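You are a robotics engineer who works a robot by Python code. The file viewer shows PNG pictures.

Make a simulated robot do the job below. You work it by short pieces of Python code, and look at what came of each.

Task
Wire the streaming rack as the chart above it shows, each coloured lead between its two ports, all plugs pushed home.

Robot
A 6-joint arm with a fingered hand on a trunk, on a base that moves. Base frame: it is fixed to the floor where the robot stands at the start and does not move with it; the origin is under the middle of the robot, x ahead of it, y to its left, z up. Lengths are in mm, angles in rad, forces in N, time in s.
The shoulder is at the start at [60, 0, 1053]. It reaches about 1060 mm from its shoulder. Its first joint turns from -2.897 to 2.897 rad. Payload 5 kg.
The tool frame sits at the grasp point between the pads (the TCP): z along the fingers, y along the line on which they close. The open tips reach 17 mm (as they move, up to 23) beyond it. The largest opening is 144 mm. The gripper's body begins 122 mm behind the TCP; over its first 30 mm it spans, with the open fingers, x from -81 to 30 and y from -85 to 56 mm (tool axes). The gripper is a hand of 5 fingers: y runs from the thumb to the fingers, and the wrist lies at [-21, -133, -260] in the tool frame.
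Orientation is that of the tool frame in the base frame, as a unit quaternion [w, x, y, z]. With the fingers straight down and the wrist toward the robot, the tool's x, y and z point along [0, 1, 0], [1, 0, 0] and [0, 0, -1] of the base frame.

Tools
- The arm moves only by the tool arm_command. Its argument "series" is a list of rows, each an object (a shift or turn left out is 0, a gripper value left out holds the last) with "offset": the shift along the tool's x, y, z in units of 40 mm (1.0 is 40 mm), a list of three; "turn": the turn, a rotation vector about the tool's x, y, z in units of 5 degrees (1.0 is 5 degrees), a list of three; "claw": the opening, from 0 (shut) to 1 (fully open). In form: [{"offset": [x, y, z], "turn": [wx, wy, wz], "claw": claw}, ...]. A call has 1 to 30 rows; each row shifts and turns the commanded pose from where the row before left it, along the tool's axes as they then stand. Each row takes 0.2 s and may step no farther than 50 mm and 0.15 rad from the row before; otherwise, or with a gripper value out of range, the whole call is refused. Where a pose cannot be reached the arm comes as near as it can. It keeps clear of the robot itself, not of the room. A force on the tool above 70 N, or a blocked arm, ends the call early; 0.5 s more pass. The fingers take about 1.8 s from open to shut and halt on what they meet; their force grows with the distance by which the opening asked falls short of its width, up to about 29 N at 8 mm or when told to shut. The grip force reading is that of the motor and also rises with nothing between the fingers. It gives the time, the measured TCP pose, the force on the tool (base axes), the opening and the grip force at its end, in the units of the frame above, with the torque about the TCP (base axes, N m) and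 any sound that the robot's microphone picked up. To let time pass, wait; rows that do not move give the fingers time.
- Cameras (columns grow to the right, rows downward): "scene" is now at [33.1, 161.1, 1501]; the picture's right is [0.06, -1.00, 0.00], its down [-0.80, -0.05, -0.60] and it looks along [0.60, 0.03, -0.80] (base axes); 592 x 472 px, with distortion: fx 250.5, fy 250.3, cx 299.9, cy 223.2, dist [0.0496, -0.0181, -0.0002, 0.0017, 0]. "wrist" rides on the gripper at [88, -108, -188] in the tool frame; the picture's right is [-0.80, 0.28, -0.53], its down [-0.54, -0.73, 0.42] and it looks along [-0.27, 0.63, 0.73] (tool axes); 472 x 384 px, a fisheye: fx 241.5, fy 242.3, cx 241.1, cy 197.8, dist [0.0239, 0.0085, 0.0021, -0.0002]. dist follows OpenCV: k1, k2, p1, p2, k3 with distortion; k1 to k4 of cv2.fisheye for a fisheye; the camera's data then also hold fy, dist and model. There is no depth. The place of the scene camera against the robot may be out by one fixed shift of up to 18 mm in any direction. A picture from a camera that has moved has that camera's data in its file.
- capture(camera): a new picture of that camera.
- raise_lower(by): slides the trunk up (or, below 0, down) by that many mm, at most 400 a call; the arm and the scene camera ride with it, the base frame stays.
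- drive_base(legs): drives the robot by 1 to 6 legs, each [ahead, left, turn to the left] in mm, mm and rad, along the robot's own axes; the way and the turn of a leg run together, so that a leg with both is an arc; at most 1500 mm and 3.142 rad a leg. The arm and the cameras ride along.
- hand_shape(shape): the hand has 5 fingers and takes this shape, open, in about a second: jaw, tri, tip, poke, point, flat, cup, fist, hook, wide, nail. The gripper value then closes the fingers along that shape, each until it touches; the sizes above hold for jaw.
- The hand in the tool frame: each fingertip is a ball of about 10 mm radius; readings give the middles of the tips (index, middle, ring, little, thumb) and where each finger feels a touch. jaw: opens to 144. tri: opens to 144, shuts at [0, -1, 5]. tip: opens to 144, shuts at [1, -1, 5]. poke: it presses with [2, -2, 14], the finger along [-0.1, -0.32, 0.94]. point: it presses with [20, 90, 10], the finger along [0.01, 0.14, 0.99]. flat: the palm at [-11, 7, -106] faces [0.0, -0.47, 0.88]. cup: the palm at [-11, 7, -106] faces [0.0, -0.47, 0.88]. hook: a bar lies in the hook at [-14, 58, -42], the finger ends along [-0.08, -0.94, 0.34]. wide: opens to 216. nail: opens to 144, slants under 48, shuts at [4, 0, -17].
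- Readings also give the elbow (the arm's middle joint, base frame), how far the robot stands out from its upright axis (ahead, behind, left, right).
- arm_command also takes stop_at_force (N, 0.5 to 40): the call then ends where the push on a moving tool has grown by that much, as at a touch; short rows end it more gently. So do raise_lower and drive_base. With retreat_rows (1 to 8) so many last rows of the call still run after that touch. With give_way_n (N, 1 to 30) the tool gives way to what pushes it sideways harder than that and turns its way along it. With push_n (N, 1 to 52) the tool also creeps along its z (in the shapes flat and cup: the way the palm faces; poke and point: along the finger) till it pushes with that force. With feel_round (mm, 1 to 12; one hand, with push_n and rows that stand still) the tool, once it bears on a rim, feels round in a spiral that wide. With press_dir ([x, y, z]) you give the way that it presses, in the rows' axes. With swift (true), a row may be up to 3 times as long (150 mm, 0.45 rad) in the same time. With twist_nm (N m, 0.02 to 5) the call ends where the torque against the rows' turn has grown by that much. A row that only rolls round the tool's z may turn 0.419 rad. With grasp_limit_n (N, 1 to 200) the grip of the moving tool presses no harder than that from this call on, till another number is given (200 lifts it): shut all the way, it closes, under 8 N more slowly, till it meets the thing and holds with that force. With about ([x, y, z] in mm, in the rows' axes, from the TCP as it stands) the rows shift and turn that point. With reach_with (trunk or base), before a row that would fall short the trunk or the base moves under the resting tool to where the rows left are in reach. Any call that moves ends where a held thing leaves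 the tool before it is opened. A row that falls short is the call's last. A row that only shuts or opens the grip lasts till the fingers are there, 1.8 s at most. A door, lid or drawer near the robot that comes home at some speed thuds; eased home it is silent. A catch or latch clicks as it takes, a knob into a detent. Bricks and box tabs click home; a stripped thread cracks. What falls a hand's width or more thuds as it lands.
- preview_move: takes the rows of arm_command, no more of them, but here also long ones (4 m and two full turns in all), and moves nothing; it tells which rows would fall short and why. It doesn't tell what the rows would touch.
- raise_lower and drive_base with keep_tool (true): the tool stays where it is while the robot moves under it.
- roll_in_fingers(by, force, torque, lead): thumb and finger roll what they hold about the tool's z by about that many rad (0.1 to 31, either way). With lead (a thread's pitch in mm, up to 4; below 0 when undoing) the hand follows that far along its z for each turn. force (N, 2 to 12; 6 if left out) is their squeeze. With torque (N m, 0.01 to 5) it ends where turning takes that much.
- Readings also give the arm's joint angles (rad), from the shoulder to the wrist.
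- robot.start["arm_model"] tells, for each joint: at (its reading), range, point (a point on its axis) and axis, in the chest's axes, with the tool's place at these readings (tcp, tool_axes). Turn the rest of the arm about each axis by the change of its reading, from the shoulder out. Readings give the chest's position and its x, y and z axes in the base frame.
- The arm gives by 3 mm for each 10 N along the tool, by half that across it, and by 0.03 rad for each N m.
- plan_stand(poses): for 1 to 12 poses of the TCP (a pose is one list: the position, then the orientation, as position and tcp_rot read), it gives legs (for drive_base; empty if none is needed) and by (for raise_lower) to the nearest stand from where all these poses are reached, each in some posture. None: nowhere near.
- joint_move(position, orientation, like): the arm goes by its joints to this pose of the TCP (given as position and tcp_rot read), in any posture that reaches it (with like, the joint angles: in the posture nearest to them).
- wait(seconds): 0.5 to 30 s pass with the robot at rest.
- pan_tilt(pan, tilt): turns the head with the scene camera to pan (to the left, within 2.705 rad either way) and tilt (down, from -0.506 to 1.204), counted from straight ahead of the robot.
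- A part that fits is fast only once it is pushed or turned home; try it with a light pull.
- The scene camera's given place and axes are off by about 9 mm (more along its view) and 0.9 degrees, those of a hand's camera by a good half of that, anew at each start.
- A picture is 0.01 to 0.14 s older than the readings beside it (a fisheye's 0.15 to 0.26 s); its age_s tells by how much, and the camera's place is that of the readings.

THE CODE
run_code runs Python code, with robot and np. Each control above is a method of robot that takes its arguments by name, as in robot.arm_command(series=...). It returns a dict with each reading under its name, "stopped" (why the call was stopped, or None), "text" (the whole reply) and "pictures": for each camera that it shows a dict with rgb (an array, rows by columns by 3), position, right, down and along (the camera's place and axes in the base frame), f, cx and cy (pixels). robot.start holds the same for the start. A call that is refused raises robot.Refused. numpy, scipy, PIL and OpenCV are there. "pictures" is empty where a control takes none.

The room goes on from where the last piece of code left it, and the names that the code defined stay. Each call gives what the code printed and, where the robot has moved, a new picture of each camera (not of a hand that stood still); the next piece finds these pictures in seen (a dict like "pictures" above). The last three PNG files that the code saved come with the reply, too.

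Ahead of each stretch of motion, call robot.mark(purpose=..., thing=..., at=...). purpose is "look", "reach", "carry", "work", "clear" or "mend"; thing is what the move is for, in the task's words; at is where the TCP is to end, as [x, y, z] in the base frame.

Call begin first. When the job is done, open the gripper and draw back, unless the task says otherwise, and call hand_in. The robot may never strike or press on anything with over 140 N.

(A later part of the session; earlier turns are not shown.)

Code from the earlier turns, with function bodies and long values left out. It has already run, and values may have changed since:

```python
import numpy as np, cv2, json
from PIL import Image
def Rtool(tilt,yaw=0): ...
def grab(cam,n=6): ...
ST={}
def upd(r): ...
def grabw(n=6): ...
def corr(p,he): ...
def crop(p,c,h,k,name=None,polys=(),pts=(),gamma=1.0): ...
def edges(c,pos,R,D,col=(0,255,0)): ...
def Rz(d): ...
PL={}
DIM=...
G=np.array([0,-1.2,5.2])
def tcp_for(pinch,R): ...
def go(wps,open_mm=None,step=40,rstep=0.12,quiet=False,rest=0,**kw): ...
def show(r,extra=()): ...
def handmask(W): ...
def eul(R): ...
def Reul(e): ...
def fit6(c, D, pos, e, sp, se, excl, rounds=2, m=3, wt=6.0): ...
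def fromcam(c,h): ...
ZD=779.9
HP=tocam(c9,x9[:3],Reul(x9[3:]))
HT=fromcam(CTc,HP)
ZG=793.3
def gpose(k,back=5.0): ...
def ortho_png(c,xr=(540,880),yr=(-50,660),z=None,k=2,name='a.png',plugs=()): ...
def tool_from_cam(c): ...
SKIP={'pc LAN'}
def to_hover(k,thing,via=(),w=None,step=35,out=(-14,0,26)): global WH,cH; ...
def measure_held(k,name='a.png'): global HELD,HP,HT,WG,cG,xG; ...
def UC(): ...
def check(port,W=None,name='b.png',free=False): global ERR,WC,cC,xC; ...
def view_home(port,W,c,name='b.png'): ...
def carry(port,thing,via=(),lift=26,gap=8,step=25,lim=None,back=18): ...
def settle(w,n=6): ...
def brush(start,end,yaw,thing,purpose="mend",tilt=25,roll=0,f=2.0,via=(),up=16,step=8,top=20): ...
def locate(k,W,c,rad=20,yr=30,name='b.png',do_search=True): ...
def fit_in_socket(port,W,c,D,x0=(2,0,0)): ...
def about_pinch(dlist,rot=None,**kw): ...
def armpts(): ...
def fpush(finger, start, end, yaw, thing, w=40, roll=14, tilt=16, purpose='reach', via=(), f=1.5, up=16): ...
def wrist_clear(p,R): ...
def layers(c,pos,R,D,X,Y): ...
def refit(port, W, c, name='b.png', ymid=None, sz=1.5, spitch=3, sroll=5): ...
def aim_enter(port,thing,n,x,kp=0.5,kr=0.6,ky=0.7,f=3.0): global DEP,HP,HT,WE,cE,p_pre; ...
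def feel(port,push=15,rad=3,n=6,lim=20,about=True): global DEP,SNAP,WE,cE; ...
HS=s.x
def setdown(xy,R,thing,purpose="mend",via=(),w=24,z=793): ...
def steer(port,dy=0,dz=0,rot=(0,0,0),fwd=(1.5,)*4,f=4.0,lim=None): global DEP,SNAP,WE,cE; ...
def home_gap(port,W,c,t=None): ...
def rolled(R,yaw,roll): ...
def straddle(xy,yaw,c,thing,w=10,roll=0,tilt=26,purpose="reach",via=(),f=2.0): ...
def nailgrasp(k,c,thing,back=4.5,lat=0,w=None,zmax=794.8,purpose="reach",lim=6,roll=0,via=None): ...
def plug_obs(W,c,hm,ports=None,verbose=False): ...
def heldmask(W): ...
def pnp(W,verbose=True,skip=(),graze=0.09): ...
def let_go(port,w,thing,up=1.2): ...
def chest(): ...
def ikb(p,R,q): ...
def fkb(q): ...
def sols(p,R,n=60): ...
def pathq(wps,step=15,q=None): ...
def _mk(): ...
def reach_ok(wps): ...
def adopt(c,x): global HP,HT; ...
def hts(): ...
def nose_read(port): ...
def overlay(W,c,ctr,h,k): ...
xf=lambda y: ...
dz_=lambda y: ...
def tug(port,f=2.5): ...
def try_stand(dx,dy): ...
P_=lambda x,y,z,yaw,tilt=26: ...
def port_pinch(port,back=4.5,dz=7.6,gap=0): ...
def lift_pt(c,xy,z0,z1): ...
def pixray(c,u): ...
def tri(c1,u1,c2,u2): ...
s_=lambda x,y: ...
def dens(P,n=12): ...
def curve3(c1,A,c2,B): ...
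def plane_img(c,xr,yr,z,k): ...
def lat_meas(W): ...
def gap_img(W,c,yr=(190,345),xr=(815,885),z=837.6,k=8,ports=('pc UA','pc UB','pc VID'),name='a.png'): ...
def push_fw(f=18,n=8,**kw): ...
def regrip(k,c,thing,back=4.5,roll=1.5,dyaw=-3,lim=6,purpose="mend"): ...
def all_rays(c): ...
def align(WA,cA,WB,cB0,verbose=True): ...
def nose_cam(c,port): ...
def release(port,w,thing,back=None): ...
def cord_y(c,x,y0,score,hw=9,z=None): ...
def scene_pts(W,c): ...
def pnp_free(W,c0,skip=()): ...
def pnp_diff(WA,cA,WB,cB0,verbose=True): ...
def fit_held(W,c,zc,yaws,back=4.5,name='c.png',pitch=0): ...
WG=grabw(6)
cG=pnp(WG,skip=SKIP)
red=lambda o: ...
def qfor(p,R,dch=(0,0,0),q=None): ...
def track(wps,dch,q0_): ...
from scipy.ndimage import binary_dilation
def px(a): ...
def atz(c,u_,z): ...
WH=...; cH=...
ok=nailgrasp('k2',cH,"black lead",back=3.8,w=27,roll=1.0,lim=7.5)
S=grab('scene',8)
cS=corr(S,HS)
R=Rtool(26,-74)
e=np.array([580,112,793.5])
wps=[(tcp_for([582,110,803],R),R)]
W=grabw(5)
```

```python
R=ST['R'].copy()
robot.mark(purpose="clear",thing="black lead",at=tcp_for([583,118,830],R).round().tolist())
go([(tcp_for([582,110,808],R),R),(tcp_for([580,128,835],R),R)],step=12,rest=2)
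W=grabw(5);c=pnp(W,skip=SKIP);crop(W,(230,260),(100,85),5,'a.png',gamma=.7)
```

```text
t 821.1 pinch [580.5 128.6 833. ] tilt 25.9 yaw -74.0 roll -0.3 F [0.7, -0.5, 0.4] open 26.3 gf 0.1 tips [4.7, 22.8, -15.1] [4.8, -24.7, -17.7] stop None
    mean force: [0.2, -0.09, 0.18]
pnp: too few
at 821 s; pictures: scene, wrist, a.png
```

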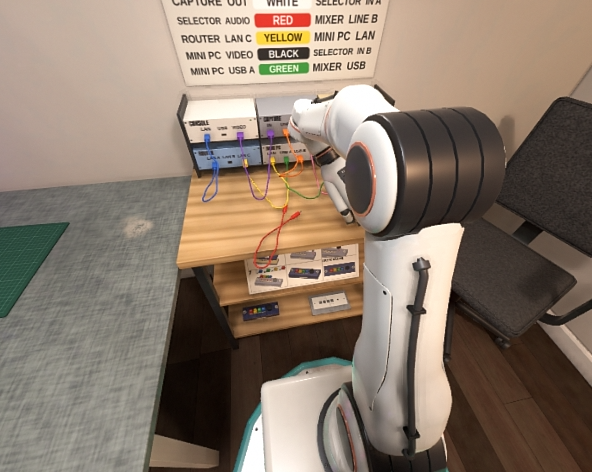

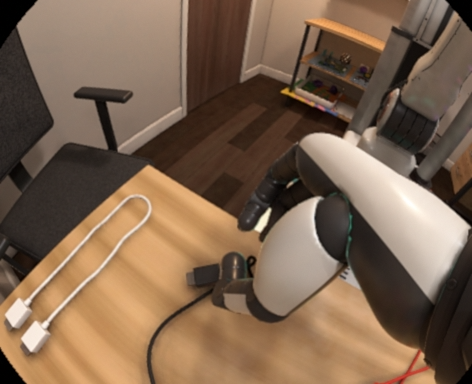

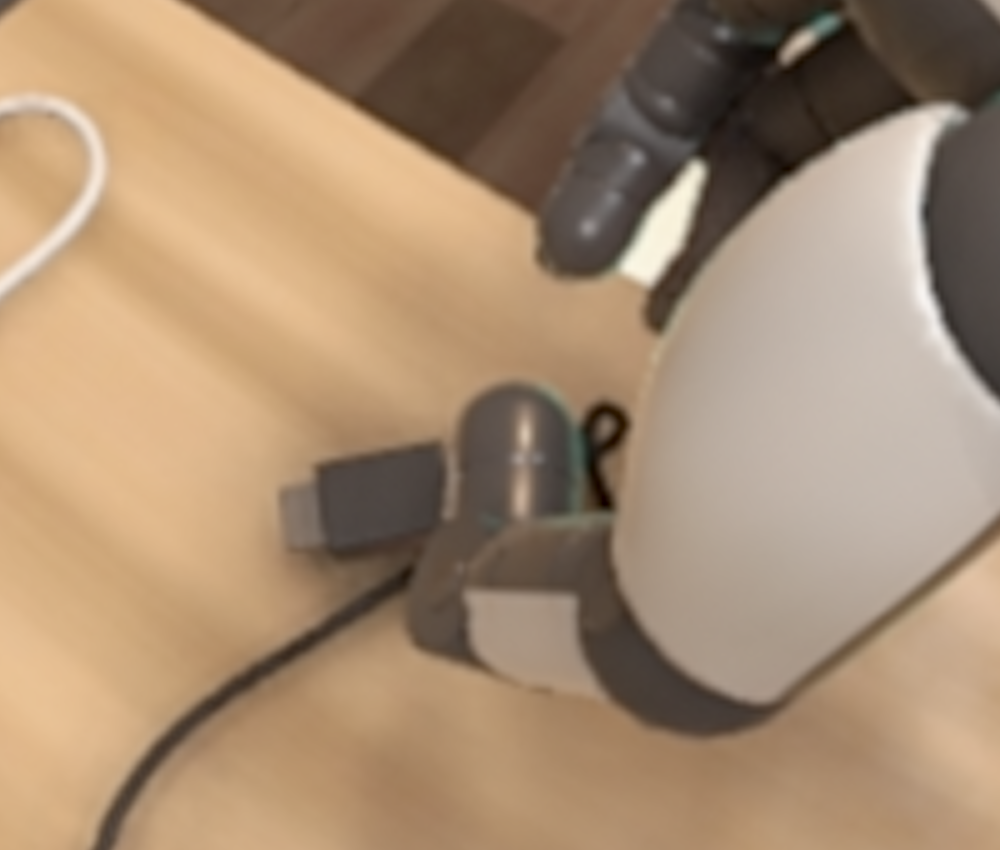

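```python
PL['r1']={'pos':np.array([634,325,ZD+5.3]),'yaw':-51.}
PL['r2']={'pos':np.array([664,351,ZD+5.3]),'yaw':-13.}
to_hover('r1',"red lead",via=[P_(585,220,855,-65),P_(605,320,842,-54)],w=18,out=None,step=28)
locate('r1',WH,cH,rad=14,yr=20)
crop(WH,(236,192),(236,192),2.4,'a.png')
S=grab('scene',8);crop(S,(345,210),(85,55),7,'c.png')
```

```text
ik err 0.0 margins [2.4  1.67 0.88 1.56 0.62 0.62] end [-0.46  0.39  0.    1.6  -1.26  2.18  2.38]
t 823.8 pinch [618.6 345.7 816.6] tilt 26.0 yaw -51.0 roll 0.3 F [0.9, -0.8, -0.1] open 18.1 gf 0.1 tips [3.7, 18.8, -16.2] [2.7, -21.8, -17.4] stop None
    mean force: [0.33, 0.61, -0.42]
pnp: too few
search r1 score 0.72 [636. 325. -51.]
r1 [635.  324.7 785.2 -51.1] moved [-1.  -0.3  0.  -0.1] rms 6.6
at 824 s; pictures: scene, wrist, b.png, a.png, c.png
```

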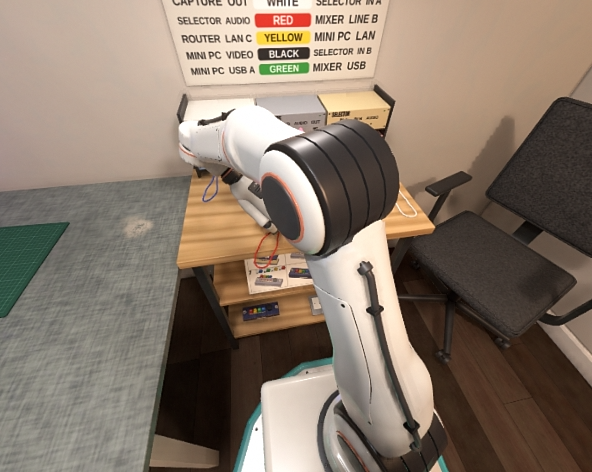

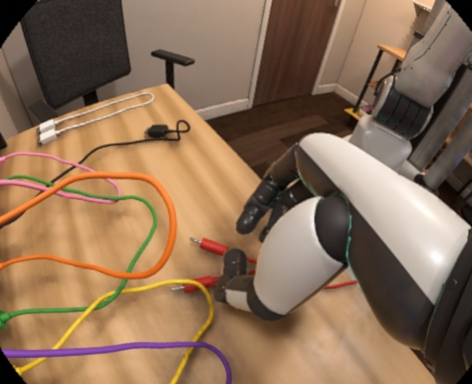

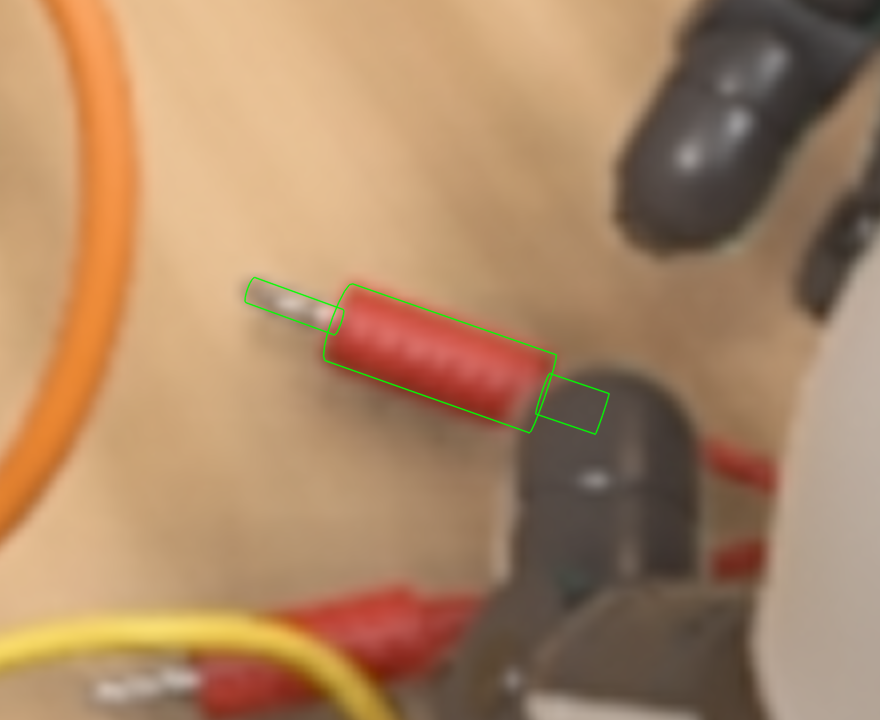

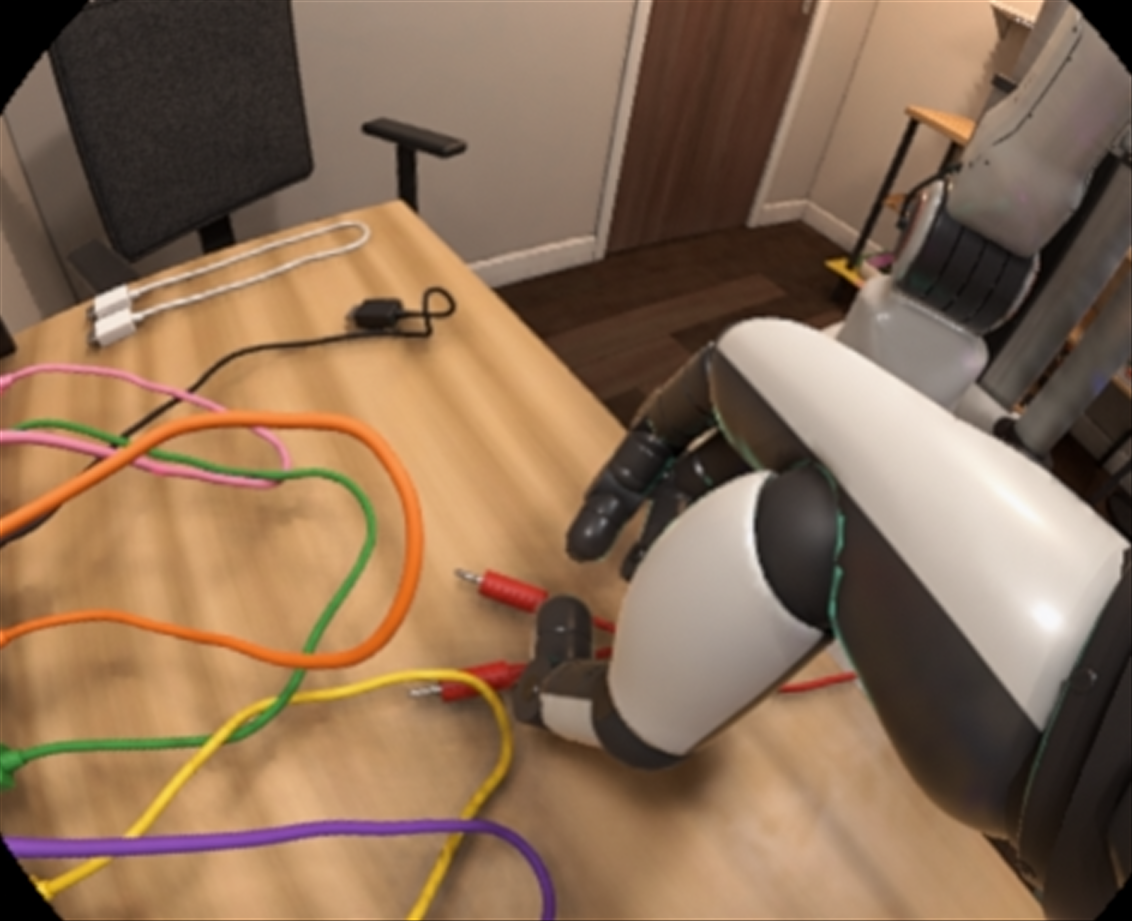

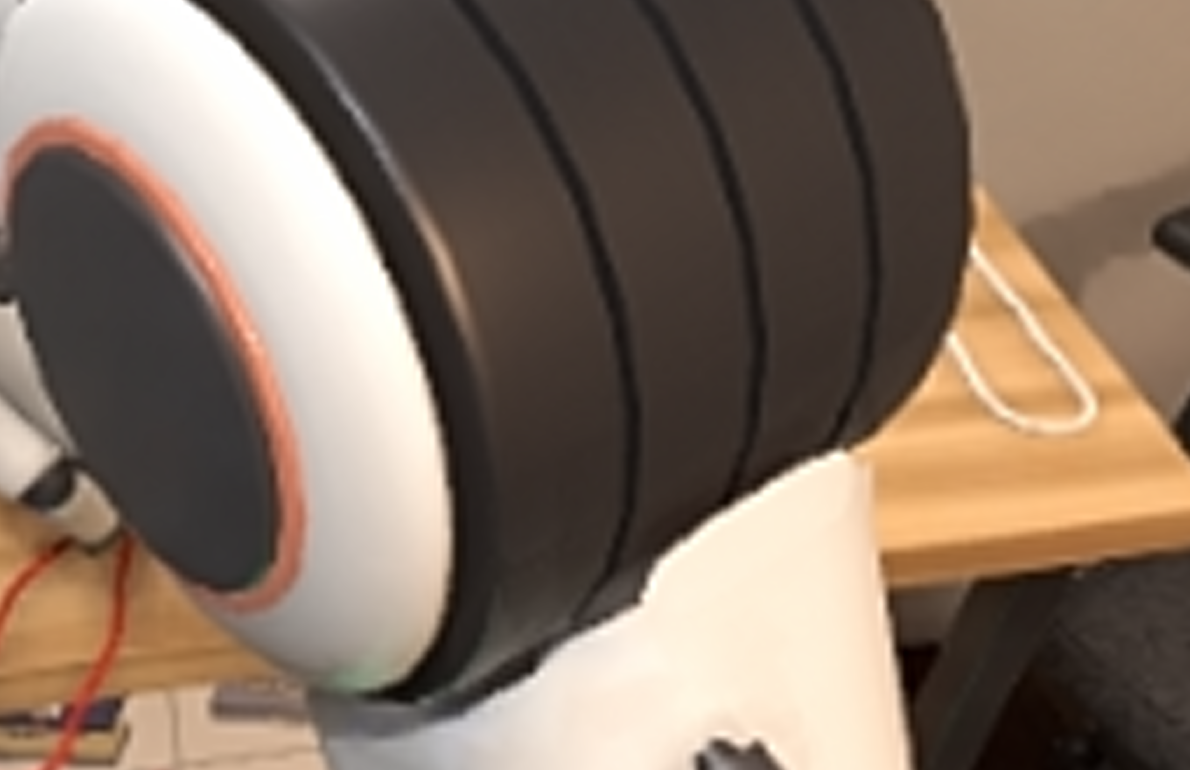

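```python
u2=lambda a:np.array(a)/2.4
n_=atz(cH,u2((411,693)),ZD+5.3);b_=atz(cH,u2((507,671)),ZD+5.3);print(n_.round(1),b_.round(1))
PL['r2']={'pos':n_+(b_-n_)/np.linalg.norm(b_-n_)*26.5,'yaw':np.degrees(np.arctan2(*(n_-b_)[[1,0]]))};print(PL['r2'])
Dj=DIM['jack'];Image.fromarray(crop(WH,(205,275),(45,35),11,gamma=.8,polys=edges(cH,PL['r2']['pos'],Rz(PL['r2']['yaw']),Dj))).save('a.png')
def clear(back,dyaw,w=15):
    g,_=gpose('r1',back);Q=Rz(PL['r1']['yaw']+dyaw);t0=g+Q@[0,w/2+11,0];t1=g+Q@[-8.7,w/2+48,7.5]
    T=t0+np.linspace(0,1,30)[:,None]*(t1-t0);ax=Rz(PL['r2']['yaw'])[:,0];o=[]
    for s0,s1,r_ in ((-14,14,5.3),(-22,-14,2.75)):
        B=PL['r2']['pos']+np.linspace(s0,s1,20)[:,None]*ax
        dh=np.linalg.norm((T[:,None]-B[None])[...,:2],axis=2);dz=(T[:,None]-B[None])[...,2]
        o.append(float(np.max(np.sqrt(np.clip((10.5+r_)**2-dh**2,0,None))-dz).round(1)))
    return o
for back in (0,4.5,8,11):
    print(back,[(dy,clear(back,dy)) for dy in (-15,0,10,20)])
```

```text
[693.4 343.4 785.2] [655.6 353.9 785.2]
{'pos': array([667.81674642, 350.49438315, 785.2       ]), 'yaw': np.float64(-15.421599822058997)}
0 [(-15, [4.5, -6.3]), (0, [5.9, 1.7]), (10, [6.4, 3.8]), (20, [5.8, 4.1])]
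4.5 [(-15, [5.2, -2.9]), (0, [6.4, 3.7]), (10, [6.4, 4.3]), (20, [4.3, 4.6])]
8 [(-15, [5.7, 1.3]), (0, [6.8, 4.3]), (10, [5.7, 4.7]), (20, [2.1, 4.4])]
11 [(-15, [6.1, 3.1]), (0, [6.5, 4.6]), (10, [4.3, 4.9]), (20, [-1.4, 3.7])]
at 824 s; pictures: a.png
```

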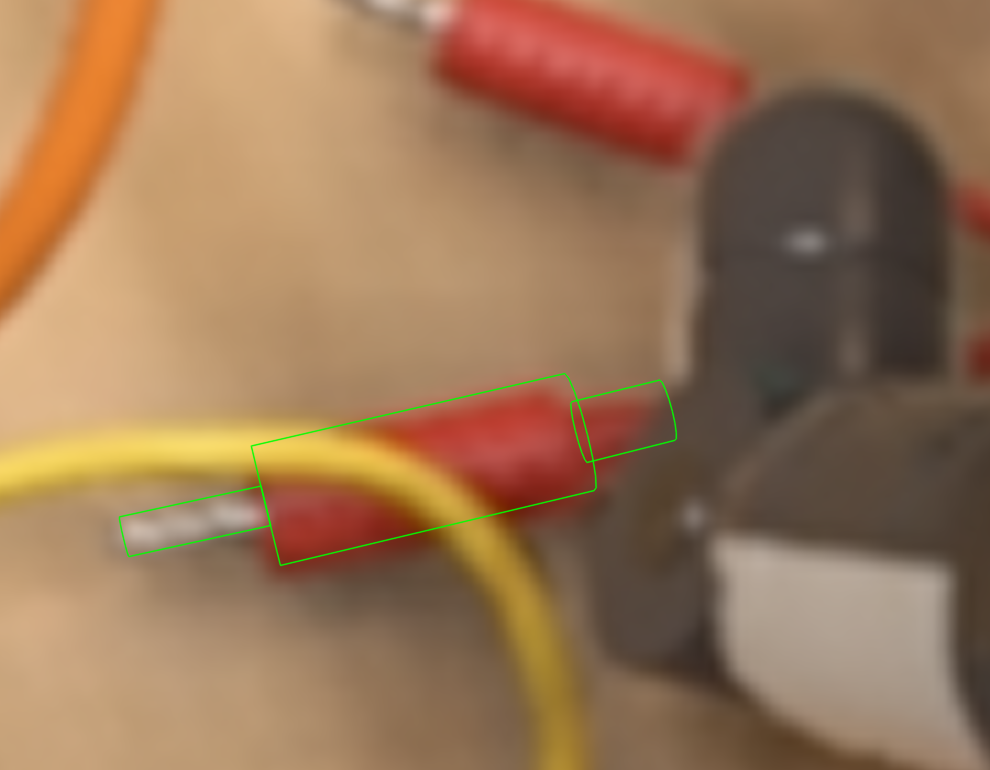

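```python
g,R=gpose('r1',3.0);ST['p'],ST['R']=tool_from_cam(cH)
cen=np.array([597,368]);wps=[(tcp_for(g+[0,0,16],R),R),(tcp_for(g+[0,0,7.3],R),R)]
for a in (-10,-20,-30):
    q=cen+Rz(a)[:2,:2]@(g[:2]-cen);wps.append(P_(q[0],q[1],ZG+(7.3 if a>-25 else 5),PL['r1']['yaw']+a*.85))
print(q)
if reach_ok(wps):
    robot.mark(purpose="reach",thing="red lead",at=wps[-1][0].round().tolist())
    go(wps,open_mm=16,step=7,rstep=.08,stop_at_force=3,rest=1)
WH=grabw(6);cH=pnp(WH,skip=SKIP);pt,Rt=tool_from_cam(cH);g=pt+Rt@G
PL['r1']={'pos':np.r_[g[:2]+Rz(-75)[:2,:2]@[3,3],ZD+5.3],'yaw':-75.}
locate('r1',WH,cH,rad=10,yr=25)
```

```text
[607.77687007 314.41885319]
ik err 0.0 margins [2.44 1.54 0.97 1.62 0.48 0.49] end [-0.32  0.52  0.    1.46 -1.21  2.38  2.51]
t 826.9 pinch [608.4 314.4 796. ] tilt 25.9 yaw -76.7 roll -0.2 F [0.8, 0.0, 0.2] open 17.1 gf 0.0 tips [3.7, 18.8, -16.2] [2.4, -19.4, -16.3] stop None
pnp: too few
search r1 score 0.46 [614.2 313.6 -64. ]
r1 [612.2 312.  785.2 -69.2] moved [ 0.7 -0.3  0.   1.8] rms 9.8
at 827 s; pictures: scene, wrist, b.png
```

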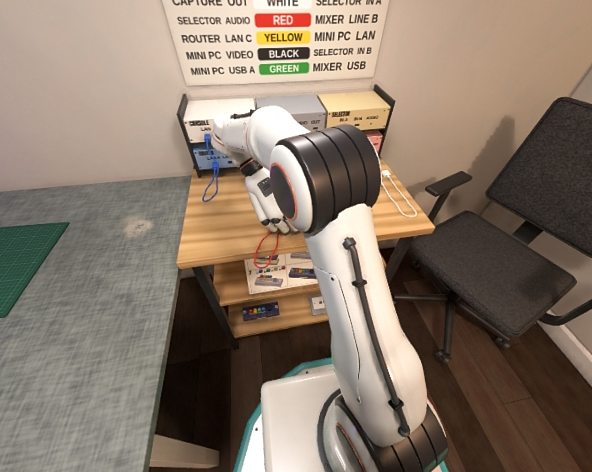

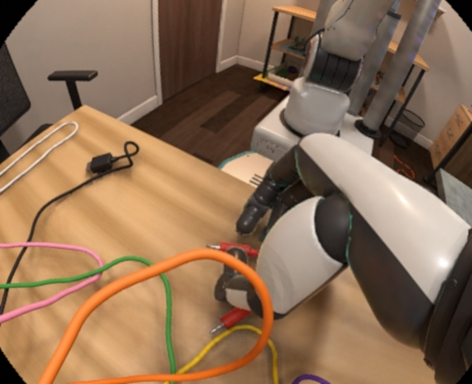

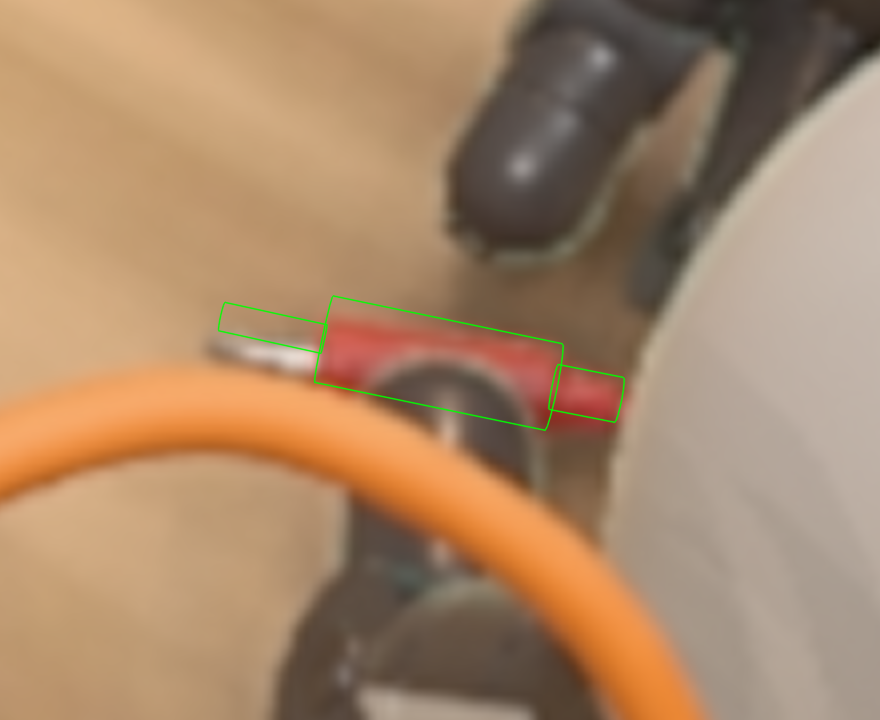

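```python
rgb=WH['rgb'].astype(int);org=binary_dilation((rgb[...,0]>190)&(rgb[...,0]-rgb[...,2]>130)&(rgb[...,1]>100),iterations=2)
hm=handmask(WH)|org
res=[]
for dl in (1.5,3,4.5):
    x,e,_=fit6(cH,Dj,PL['r1']['pos']+Rz(-66)@[0,dl,0],[-66,0,0],[3,3,.05],[5,.1,.1],hm);res.append((e,x));print(x.round(1),round(e,1))
x=min(res,key=lambda a:a[0])[1]
Image.fromarray(crop(WH,UC(),(36,24),13,gamma=.8,polys=edges(cH,x[:3],Reul(x[3:]),Dj))).save('a.png');print(g.round(1))
```

```text
[613.8 312.7 785.2 -63.5   0.    0. ] 9.0
[613.8 312.9 785.2 -64.1  -0.    0. ] 8.8
[619.  314.6 785.2 -71.4   0.    0. ] 7.4
[608.6 315.8 797.2]
at 827 s; pictures: a.png
```

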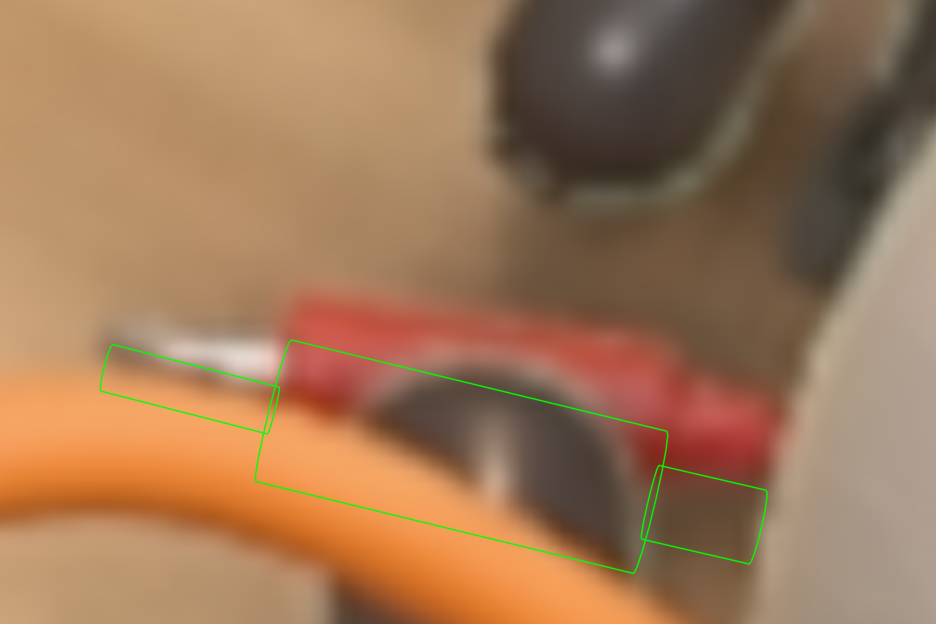

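```python
PL['r1']={'pos':np.array([613.8,312.8,ZD+5.3]),'yaw':-65.}
regrip('r1',cH,"red lead",back=4.5,roll=1.0,dyaw=-9,lim=7.5,purpose="reach")
```

```text
t 828.8 pinch [611.  317.  792.4] tilt 25.9 yaw -74.1 roll -1.0 F [-0.5, 0.0, -0.2] open 16.9 gf 0.1 tips [3.7, 18.8, -16.2] [2.7, -19.4, -18.3] stop stopped in row 6: the force on the tool changed by as much as was asked; the commanded pose now lies on the row's line, as far along as the tool got
    touch: [-, -, -, -, [-11.9, -54.2, -20.8]]
    stopped in row 6: the force on the tool changed by as much as was asked; the commanded pose now lies on the row's line, as far along as the tool got
   thumb [658.8 346.1 790. ]
t 831.4 pinch [611.1 316.9 791.4] tilt 25.9 yaw -74.1 roll -1.0 F [1.2, -0.3, 2.2] open 7.2 gf 7.3 tips [5.3, 12.3, -16.5] [2.7, -14.3, -19.1] stop None
    mean force: [0.79, 0.03, 2.96]
    torque: [0.02, 0.0, 0.06]
    touch: [[2.5, 4.9, -15.1], -, -, -, [5.2, -5.9, -13.6]]
   index [606.2 315.  789.1]
   thumb [617.5 315.  789.1]
pnp: too few
held [615.3 312.1 785.2 -61.8   0.    0. ] rms 10.8 in tool [  4.9  -1.9 -10.4] yaw vs hand 12.2
[np.float64(14.7), np.float64(14.5)]
at 831 s; pictures: scene, wrist, c.png
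```

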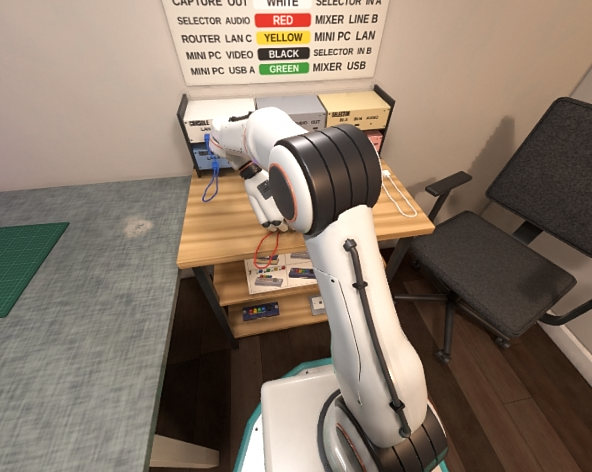

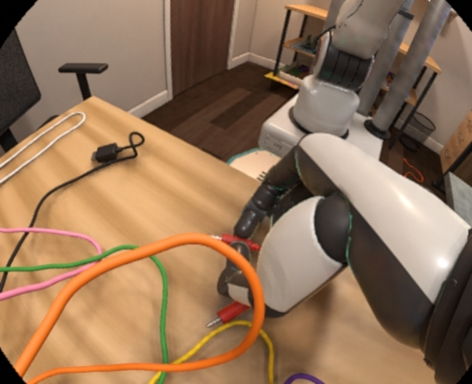

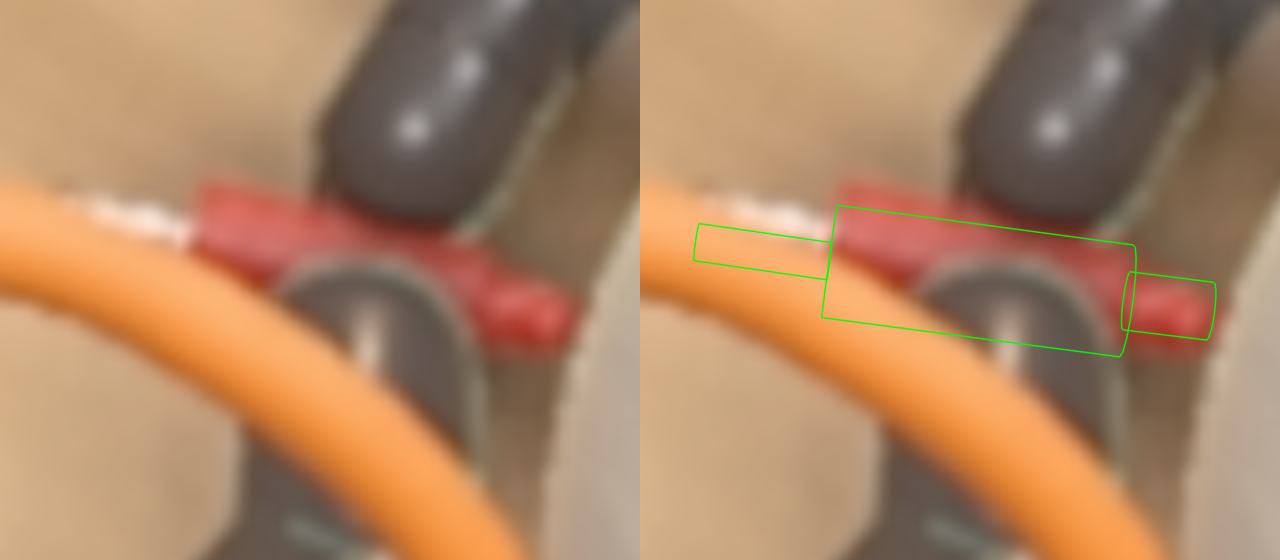

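```python
pxc=lambda a:UC()-[32,28]+np.array(a)/10
a=atz(cG,pxc((130,220)),ZD+5.3);b=atz(cG,pxc((545,318)),ZD+5.3);yw=np.degrees(np.arctan2(*(a-b)[[1,0]]))
f_=atz(cG,pxc((196,235)),ZD+5.3);pos=f_-Rz(yw)[:,0]*14
rgb=WG['rgb'].astype(int);org=binary_dilation((rgb[...,0]>180)&(rgb[...,0]-rgb[...,2]>110)&(rgb[...,1]-rgb[...,2]>35)&(rgb[...,1]>95),iterations=1)
x,e,_=fit6(cG,Dj,pos,[yw,0,0],[.7,.7,.05],[1.5,.1,.1],handmask(WG)|org);print(pos.round(1),round(yw,1),x.round(1),round(e,1))
xG=np.r_[(pos+x[:3])/2,(yw+x[3])/2,0,0];adopt(cG,xG);print(HT[0].round(1))
Image.fromarray(crop(WG,UC(),(32,20),13,gamma=.8,polys=edges(cG,xG[:3],Reul(xG[3:]),Dj))).save('a.png')
R=ST['R'].copy()
wps=[(tcp_for([609,315,806],R),R),P_(598,290,835,-72),P_(598,240,868,-62),P_(625,185,878,-48)]
if reach_ok(wps):
    robot.mark(purpose="carry",thing="red lead",at=wps[-1][0].round().tolist())
    go(wps,step=14,rstep=.1,rest=2);print(hts())
W=grabw(5);c=pnp(W,skip=SKIP);crop(W,(236,240),(200,144),3,'b.png')
S=grab('scene',8);crop(S,(300,225),(85,60),7,'c.png')
```

```text
[614.1 311.7 785.2] -68.2 [614.4 311.3 785.2 -66.7  -0.    0. ] 6.4
[  5.1  -0.7 -10.3]
ik err 0.0 margins [2.53 1.59 0.86 1.52 0.48 0.52] end [-0.18  0.2   0.    1.7  -1.34  2.02  2.16]
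t 834.6 pinch [625.4 184.7 876.2] tilt 26.1 yaw -47.7 roll 0.1 F [-0.2, -0.8, 0.2] open 6.9 gf 6.8 tips [5.3, 12.3, -16.5] [2.7, -14.3, -19.1] stop None
    mean force: [0.43, -0.5, 0.27]
    touch: [[3.6, 4.8, -13.6], -, -, -, [3.6, -6.1, -13.0]]
[np.float64(13.8), np.float64(13.3)]
pnp n 3 shift px [ 0.69 -0.18] d [-0.4  0.  -0.3] [-0.6 -0.8  0.2] rms 0.3
at 835 s; pictures: scene, wrist, a.png, b.png, c.png
```

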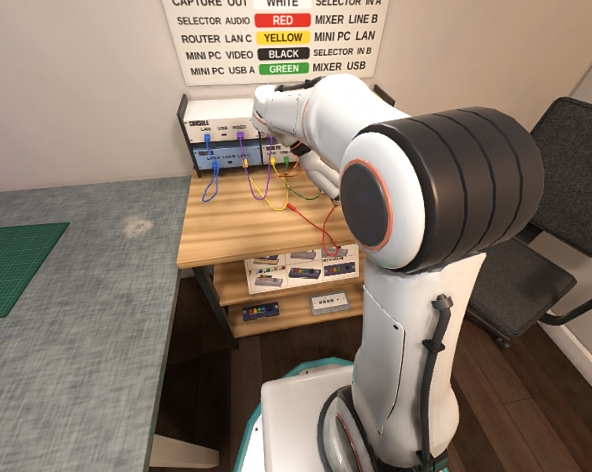

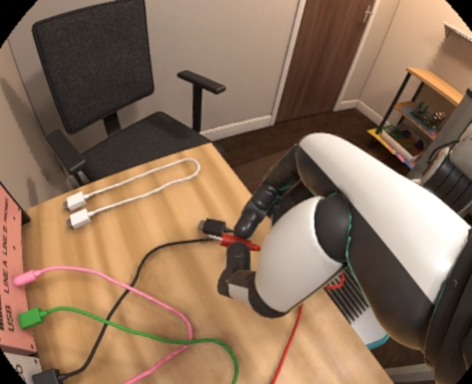

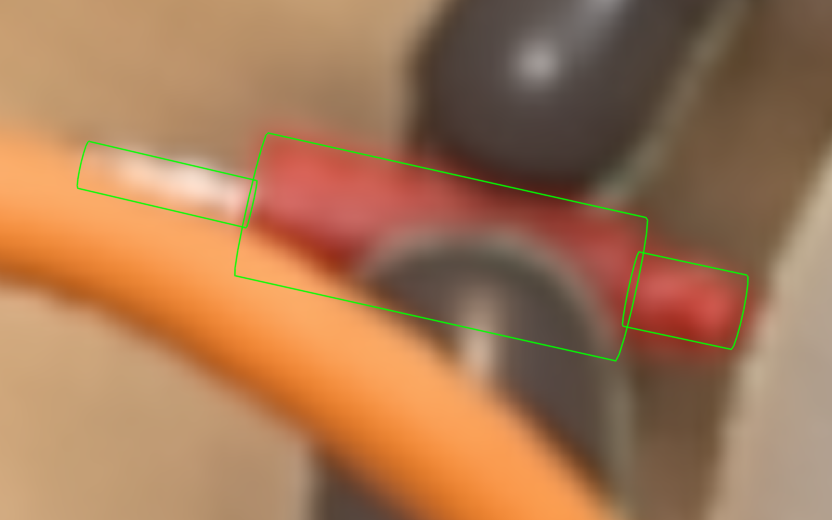

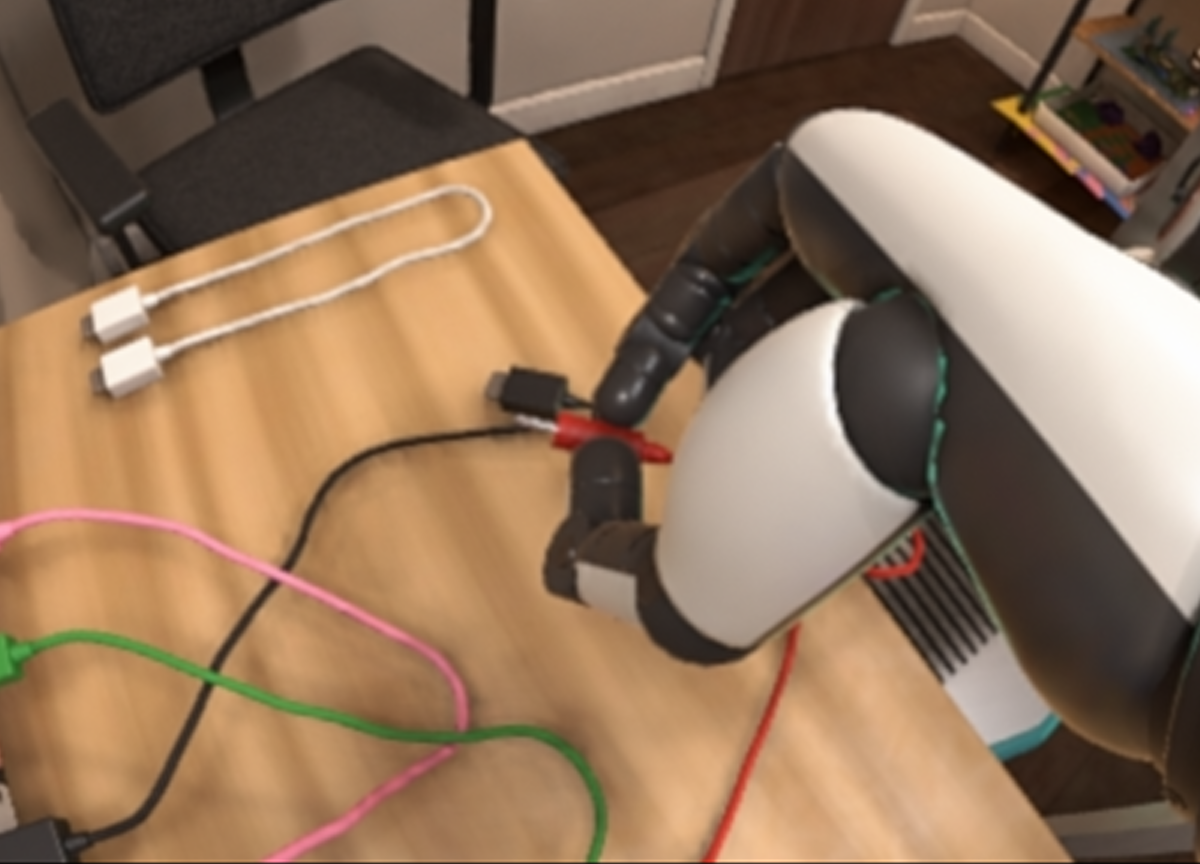

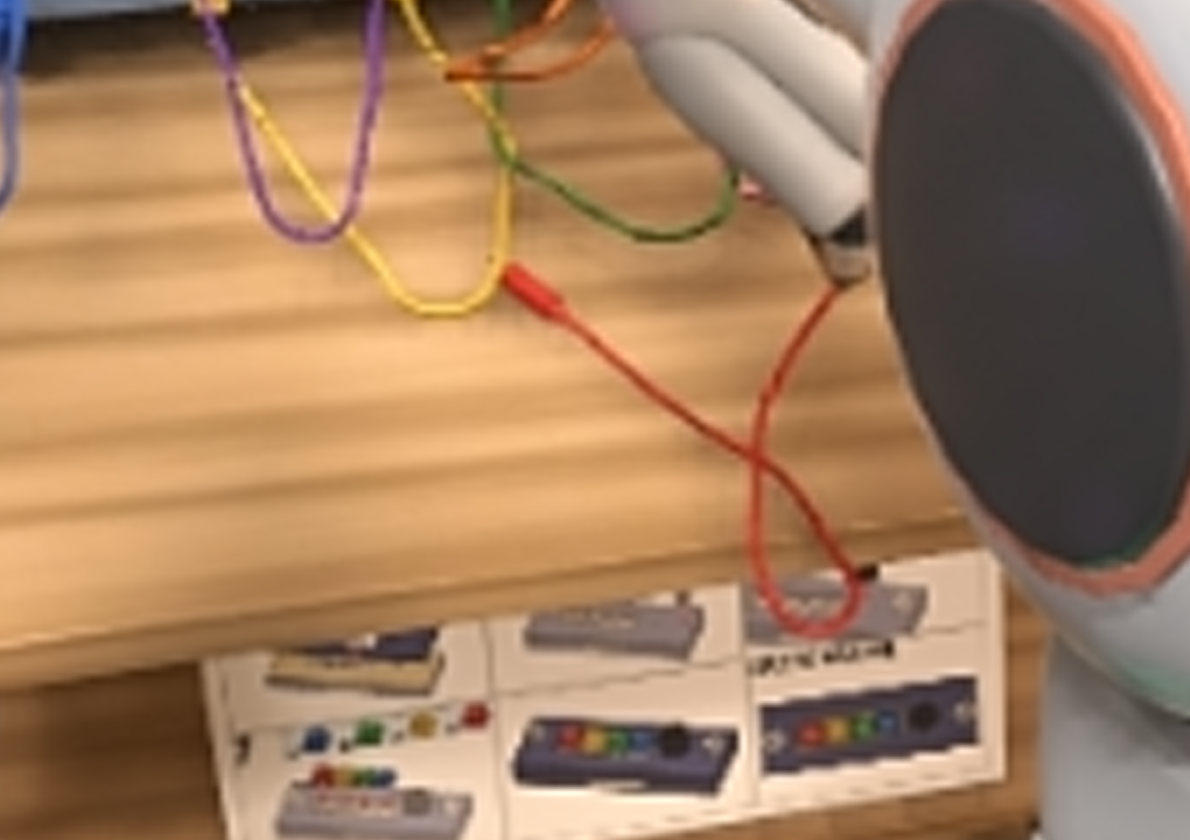

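```python
wps=[P_(640,130,880,-32),P_(672,85,876,-16),P_(715,66,868,-8)]
if reach_ok(wps):
    robot.mark(purpose="carry",thing="red lead",at=wps[-1][0].round().tolist())
    go(wps,step=16,rstep=.1,rest=2);print(hts())
W=grabw(8);c=pnp(W,skip=SKIP);crop(W,(236,240),(200,144),3,'b.png')
S=grab('scene',8);crop(S,(340,205),(85,60),7,'c.png')
pp,Rp=fromcam(c,HP);x,e,_=fit6(c,Dj,pp,eul(Rp),[2,2,.2],[4,.5,.5],handmask(W));print((x-np.r_[pp,eul(Rp)]).round(1),x.round(1),round(e,1))
Image.fromarray(np.hstack([crop(WG,UC(),(32,20),10,gamma=.8),crop(W,UC(),(32,20),10,gamma=.8,polys=edges(c,pp,Rp,Dj))])).save('a.png')
```

```text
ik err 0.0 margins [2.71 1.51 0.68 1.54 0.96 0.86] end [ 0.13  0.11  0.    1.84 -1.14  1.11  1.87]
t 837.3 pinch [714.6  67.  867.7] tilt 26.0 yaw -8.1 roll 0.3 F [0.6, 0.7, -0.3] open 6.6 gf 7.5 tips [5.3, 12.3, -16.5] [2.7, -14.3, -19.1] stop None
    mean force: [0.32, 0.18, 0.21]
    touch: [[3.0, 4.6, -13.3], -, -, -, [3.0, -6.3, -13.2]]
[np.float64(13.3), np.float64(13.2)]
pnp n 7 shift px [1.6  0.37] d [-2.  -0.7  0.3] [-2.2 -0.8 -1.5] rms 0.1
[-0.   0.9 -0.1 -3.3 -0.   0.1] [721.5  67.7 862.3  -4.8  -0.3  -1.1] 11.1
at 837 s; pictures: scene, wrist, b.png, c.png, a.png
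```

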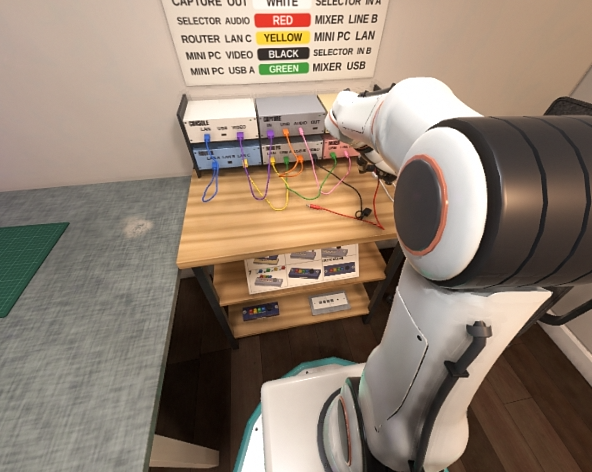

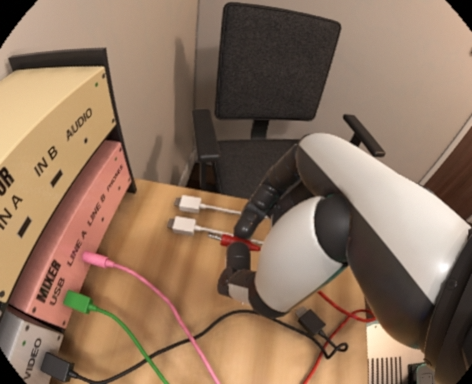

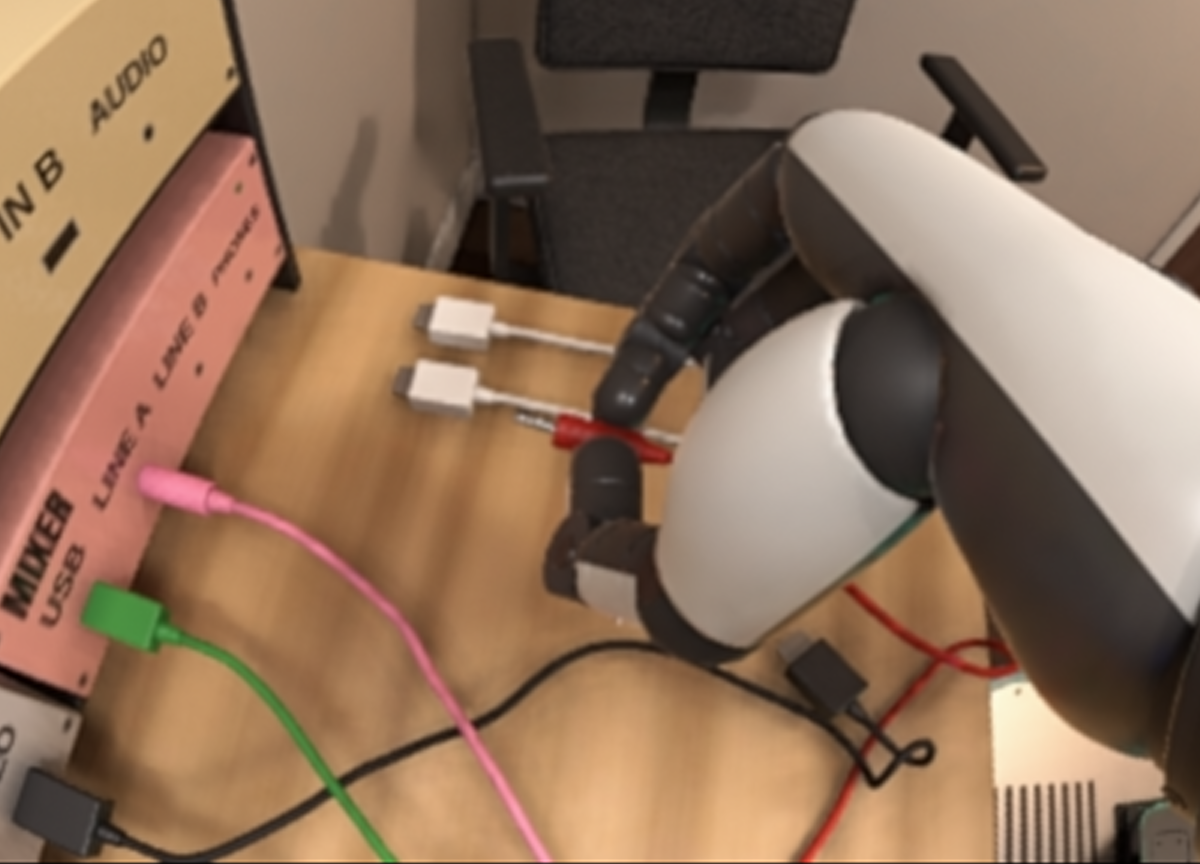

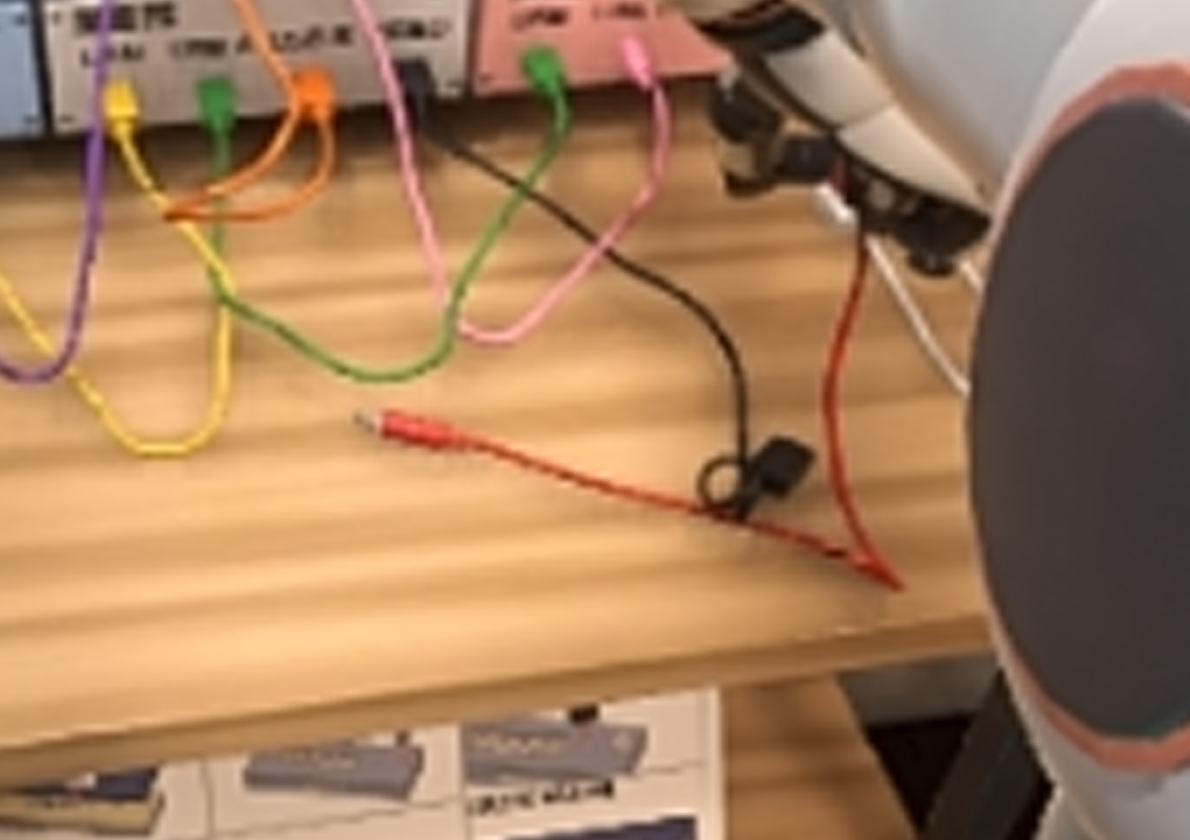

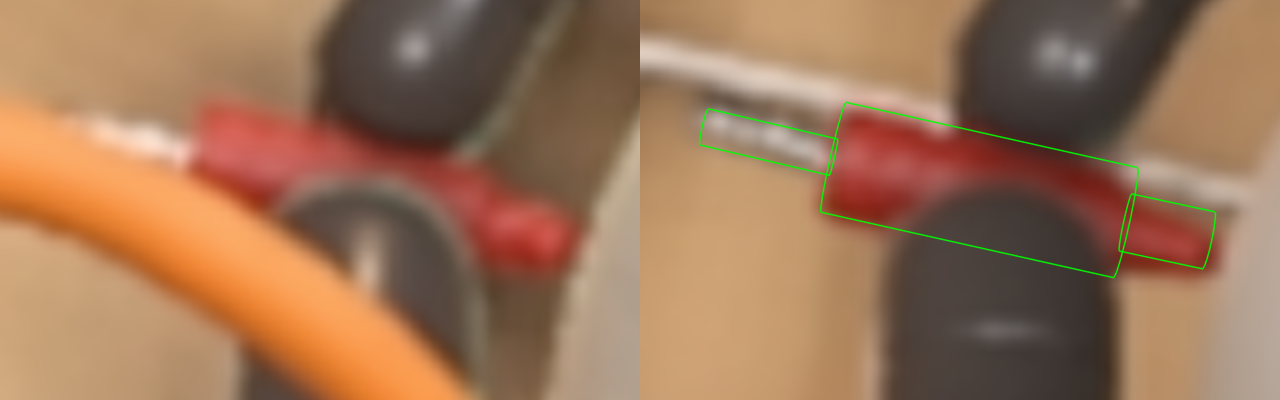

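```python
crop(W,(330,335),(48,42),11,'a.png',gamma=.8)
crop(S,(362,217),(24,20),22,'b.png',gamma=.8)
cS=corr(S,HS)
print('U',tri(c,(36+1010/3,96+660/3),cS,(255+900/7,145+587/7)))
print('loop top',tri(c,(36+922/3,96+752/3),cS,(255+718/7,145+460/7)))
print('kink',tri(c,(36+876/3,96+783/3),cS,(255+738/7,145+515/7)))
print('plug',tri(c,(36+825/3,96+675/3),cS,(255+782/7,145+463/7)))
```

```text
U (array([532., 101., 796.]), np.float64(4.3))
loop top (array([591., 151., 817.]), np.float64(10.1))
kink (array([589., 149., 786.]), np.float64(12.5))
plug (array([615., 113., 787.]), np.float64(0.8))
at 837 s; pictures: a.png, b.png
```

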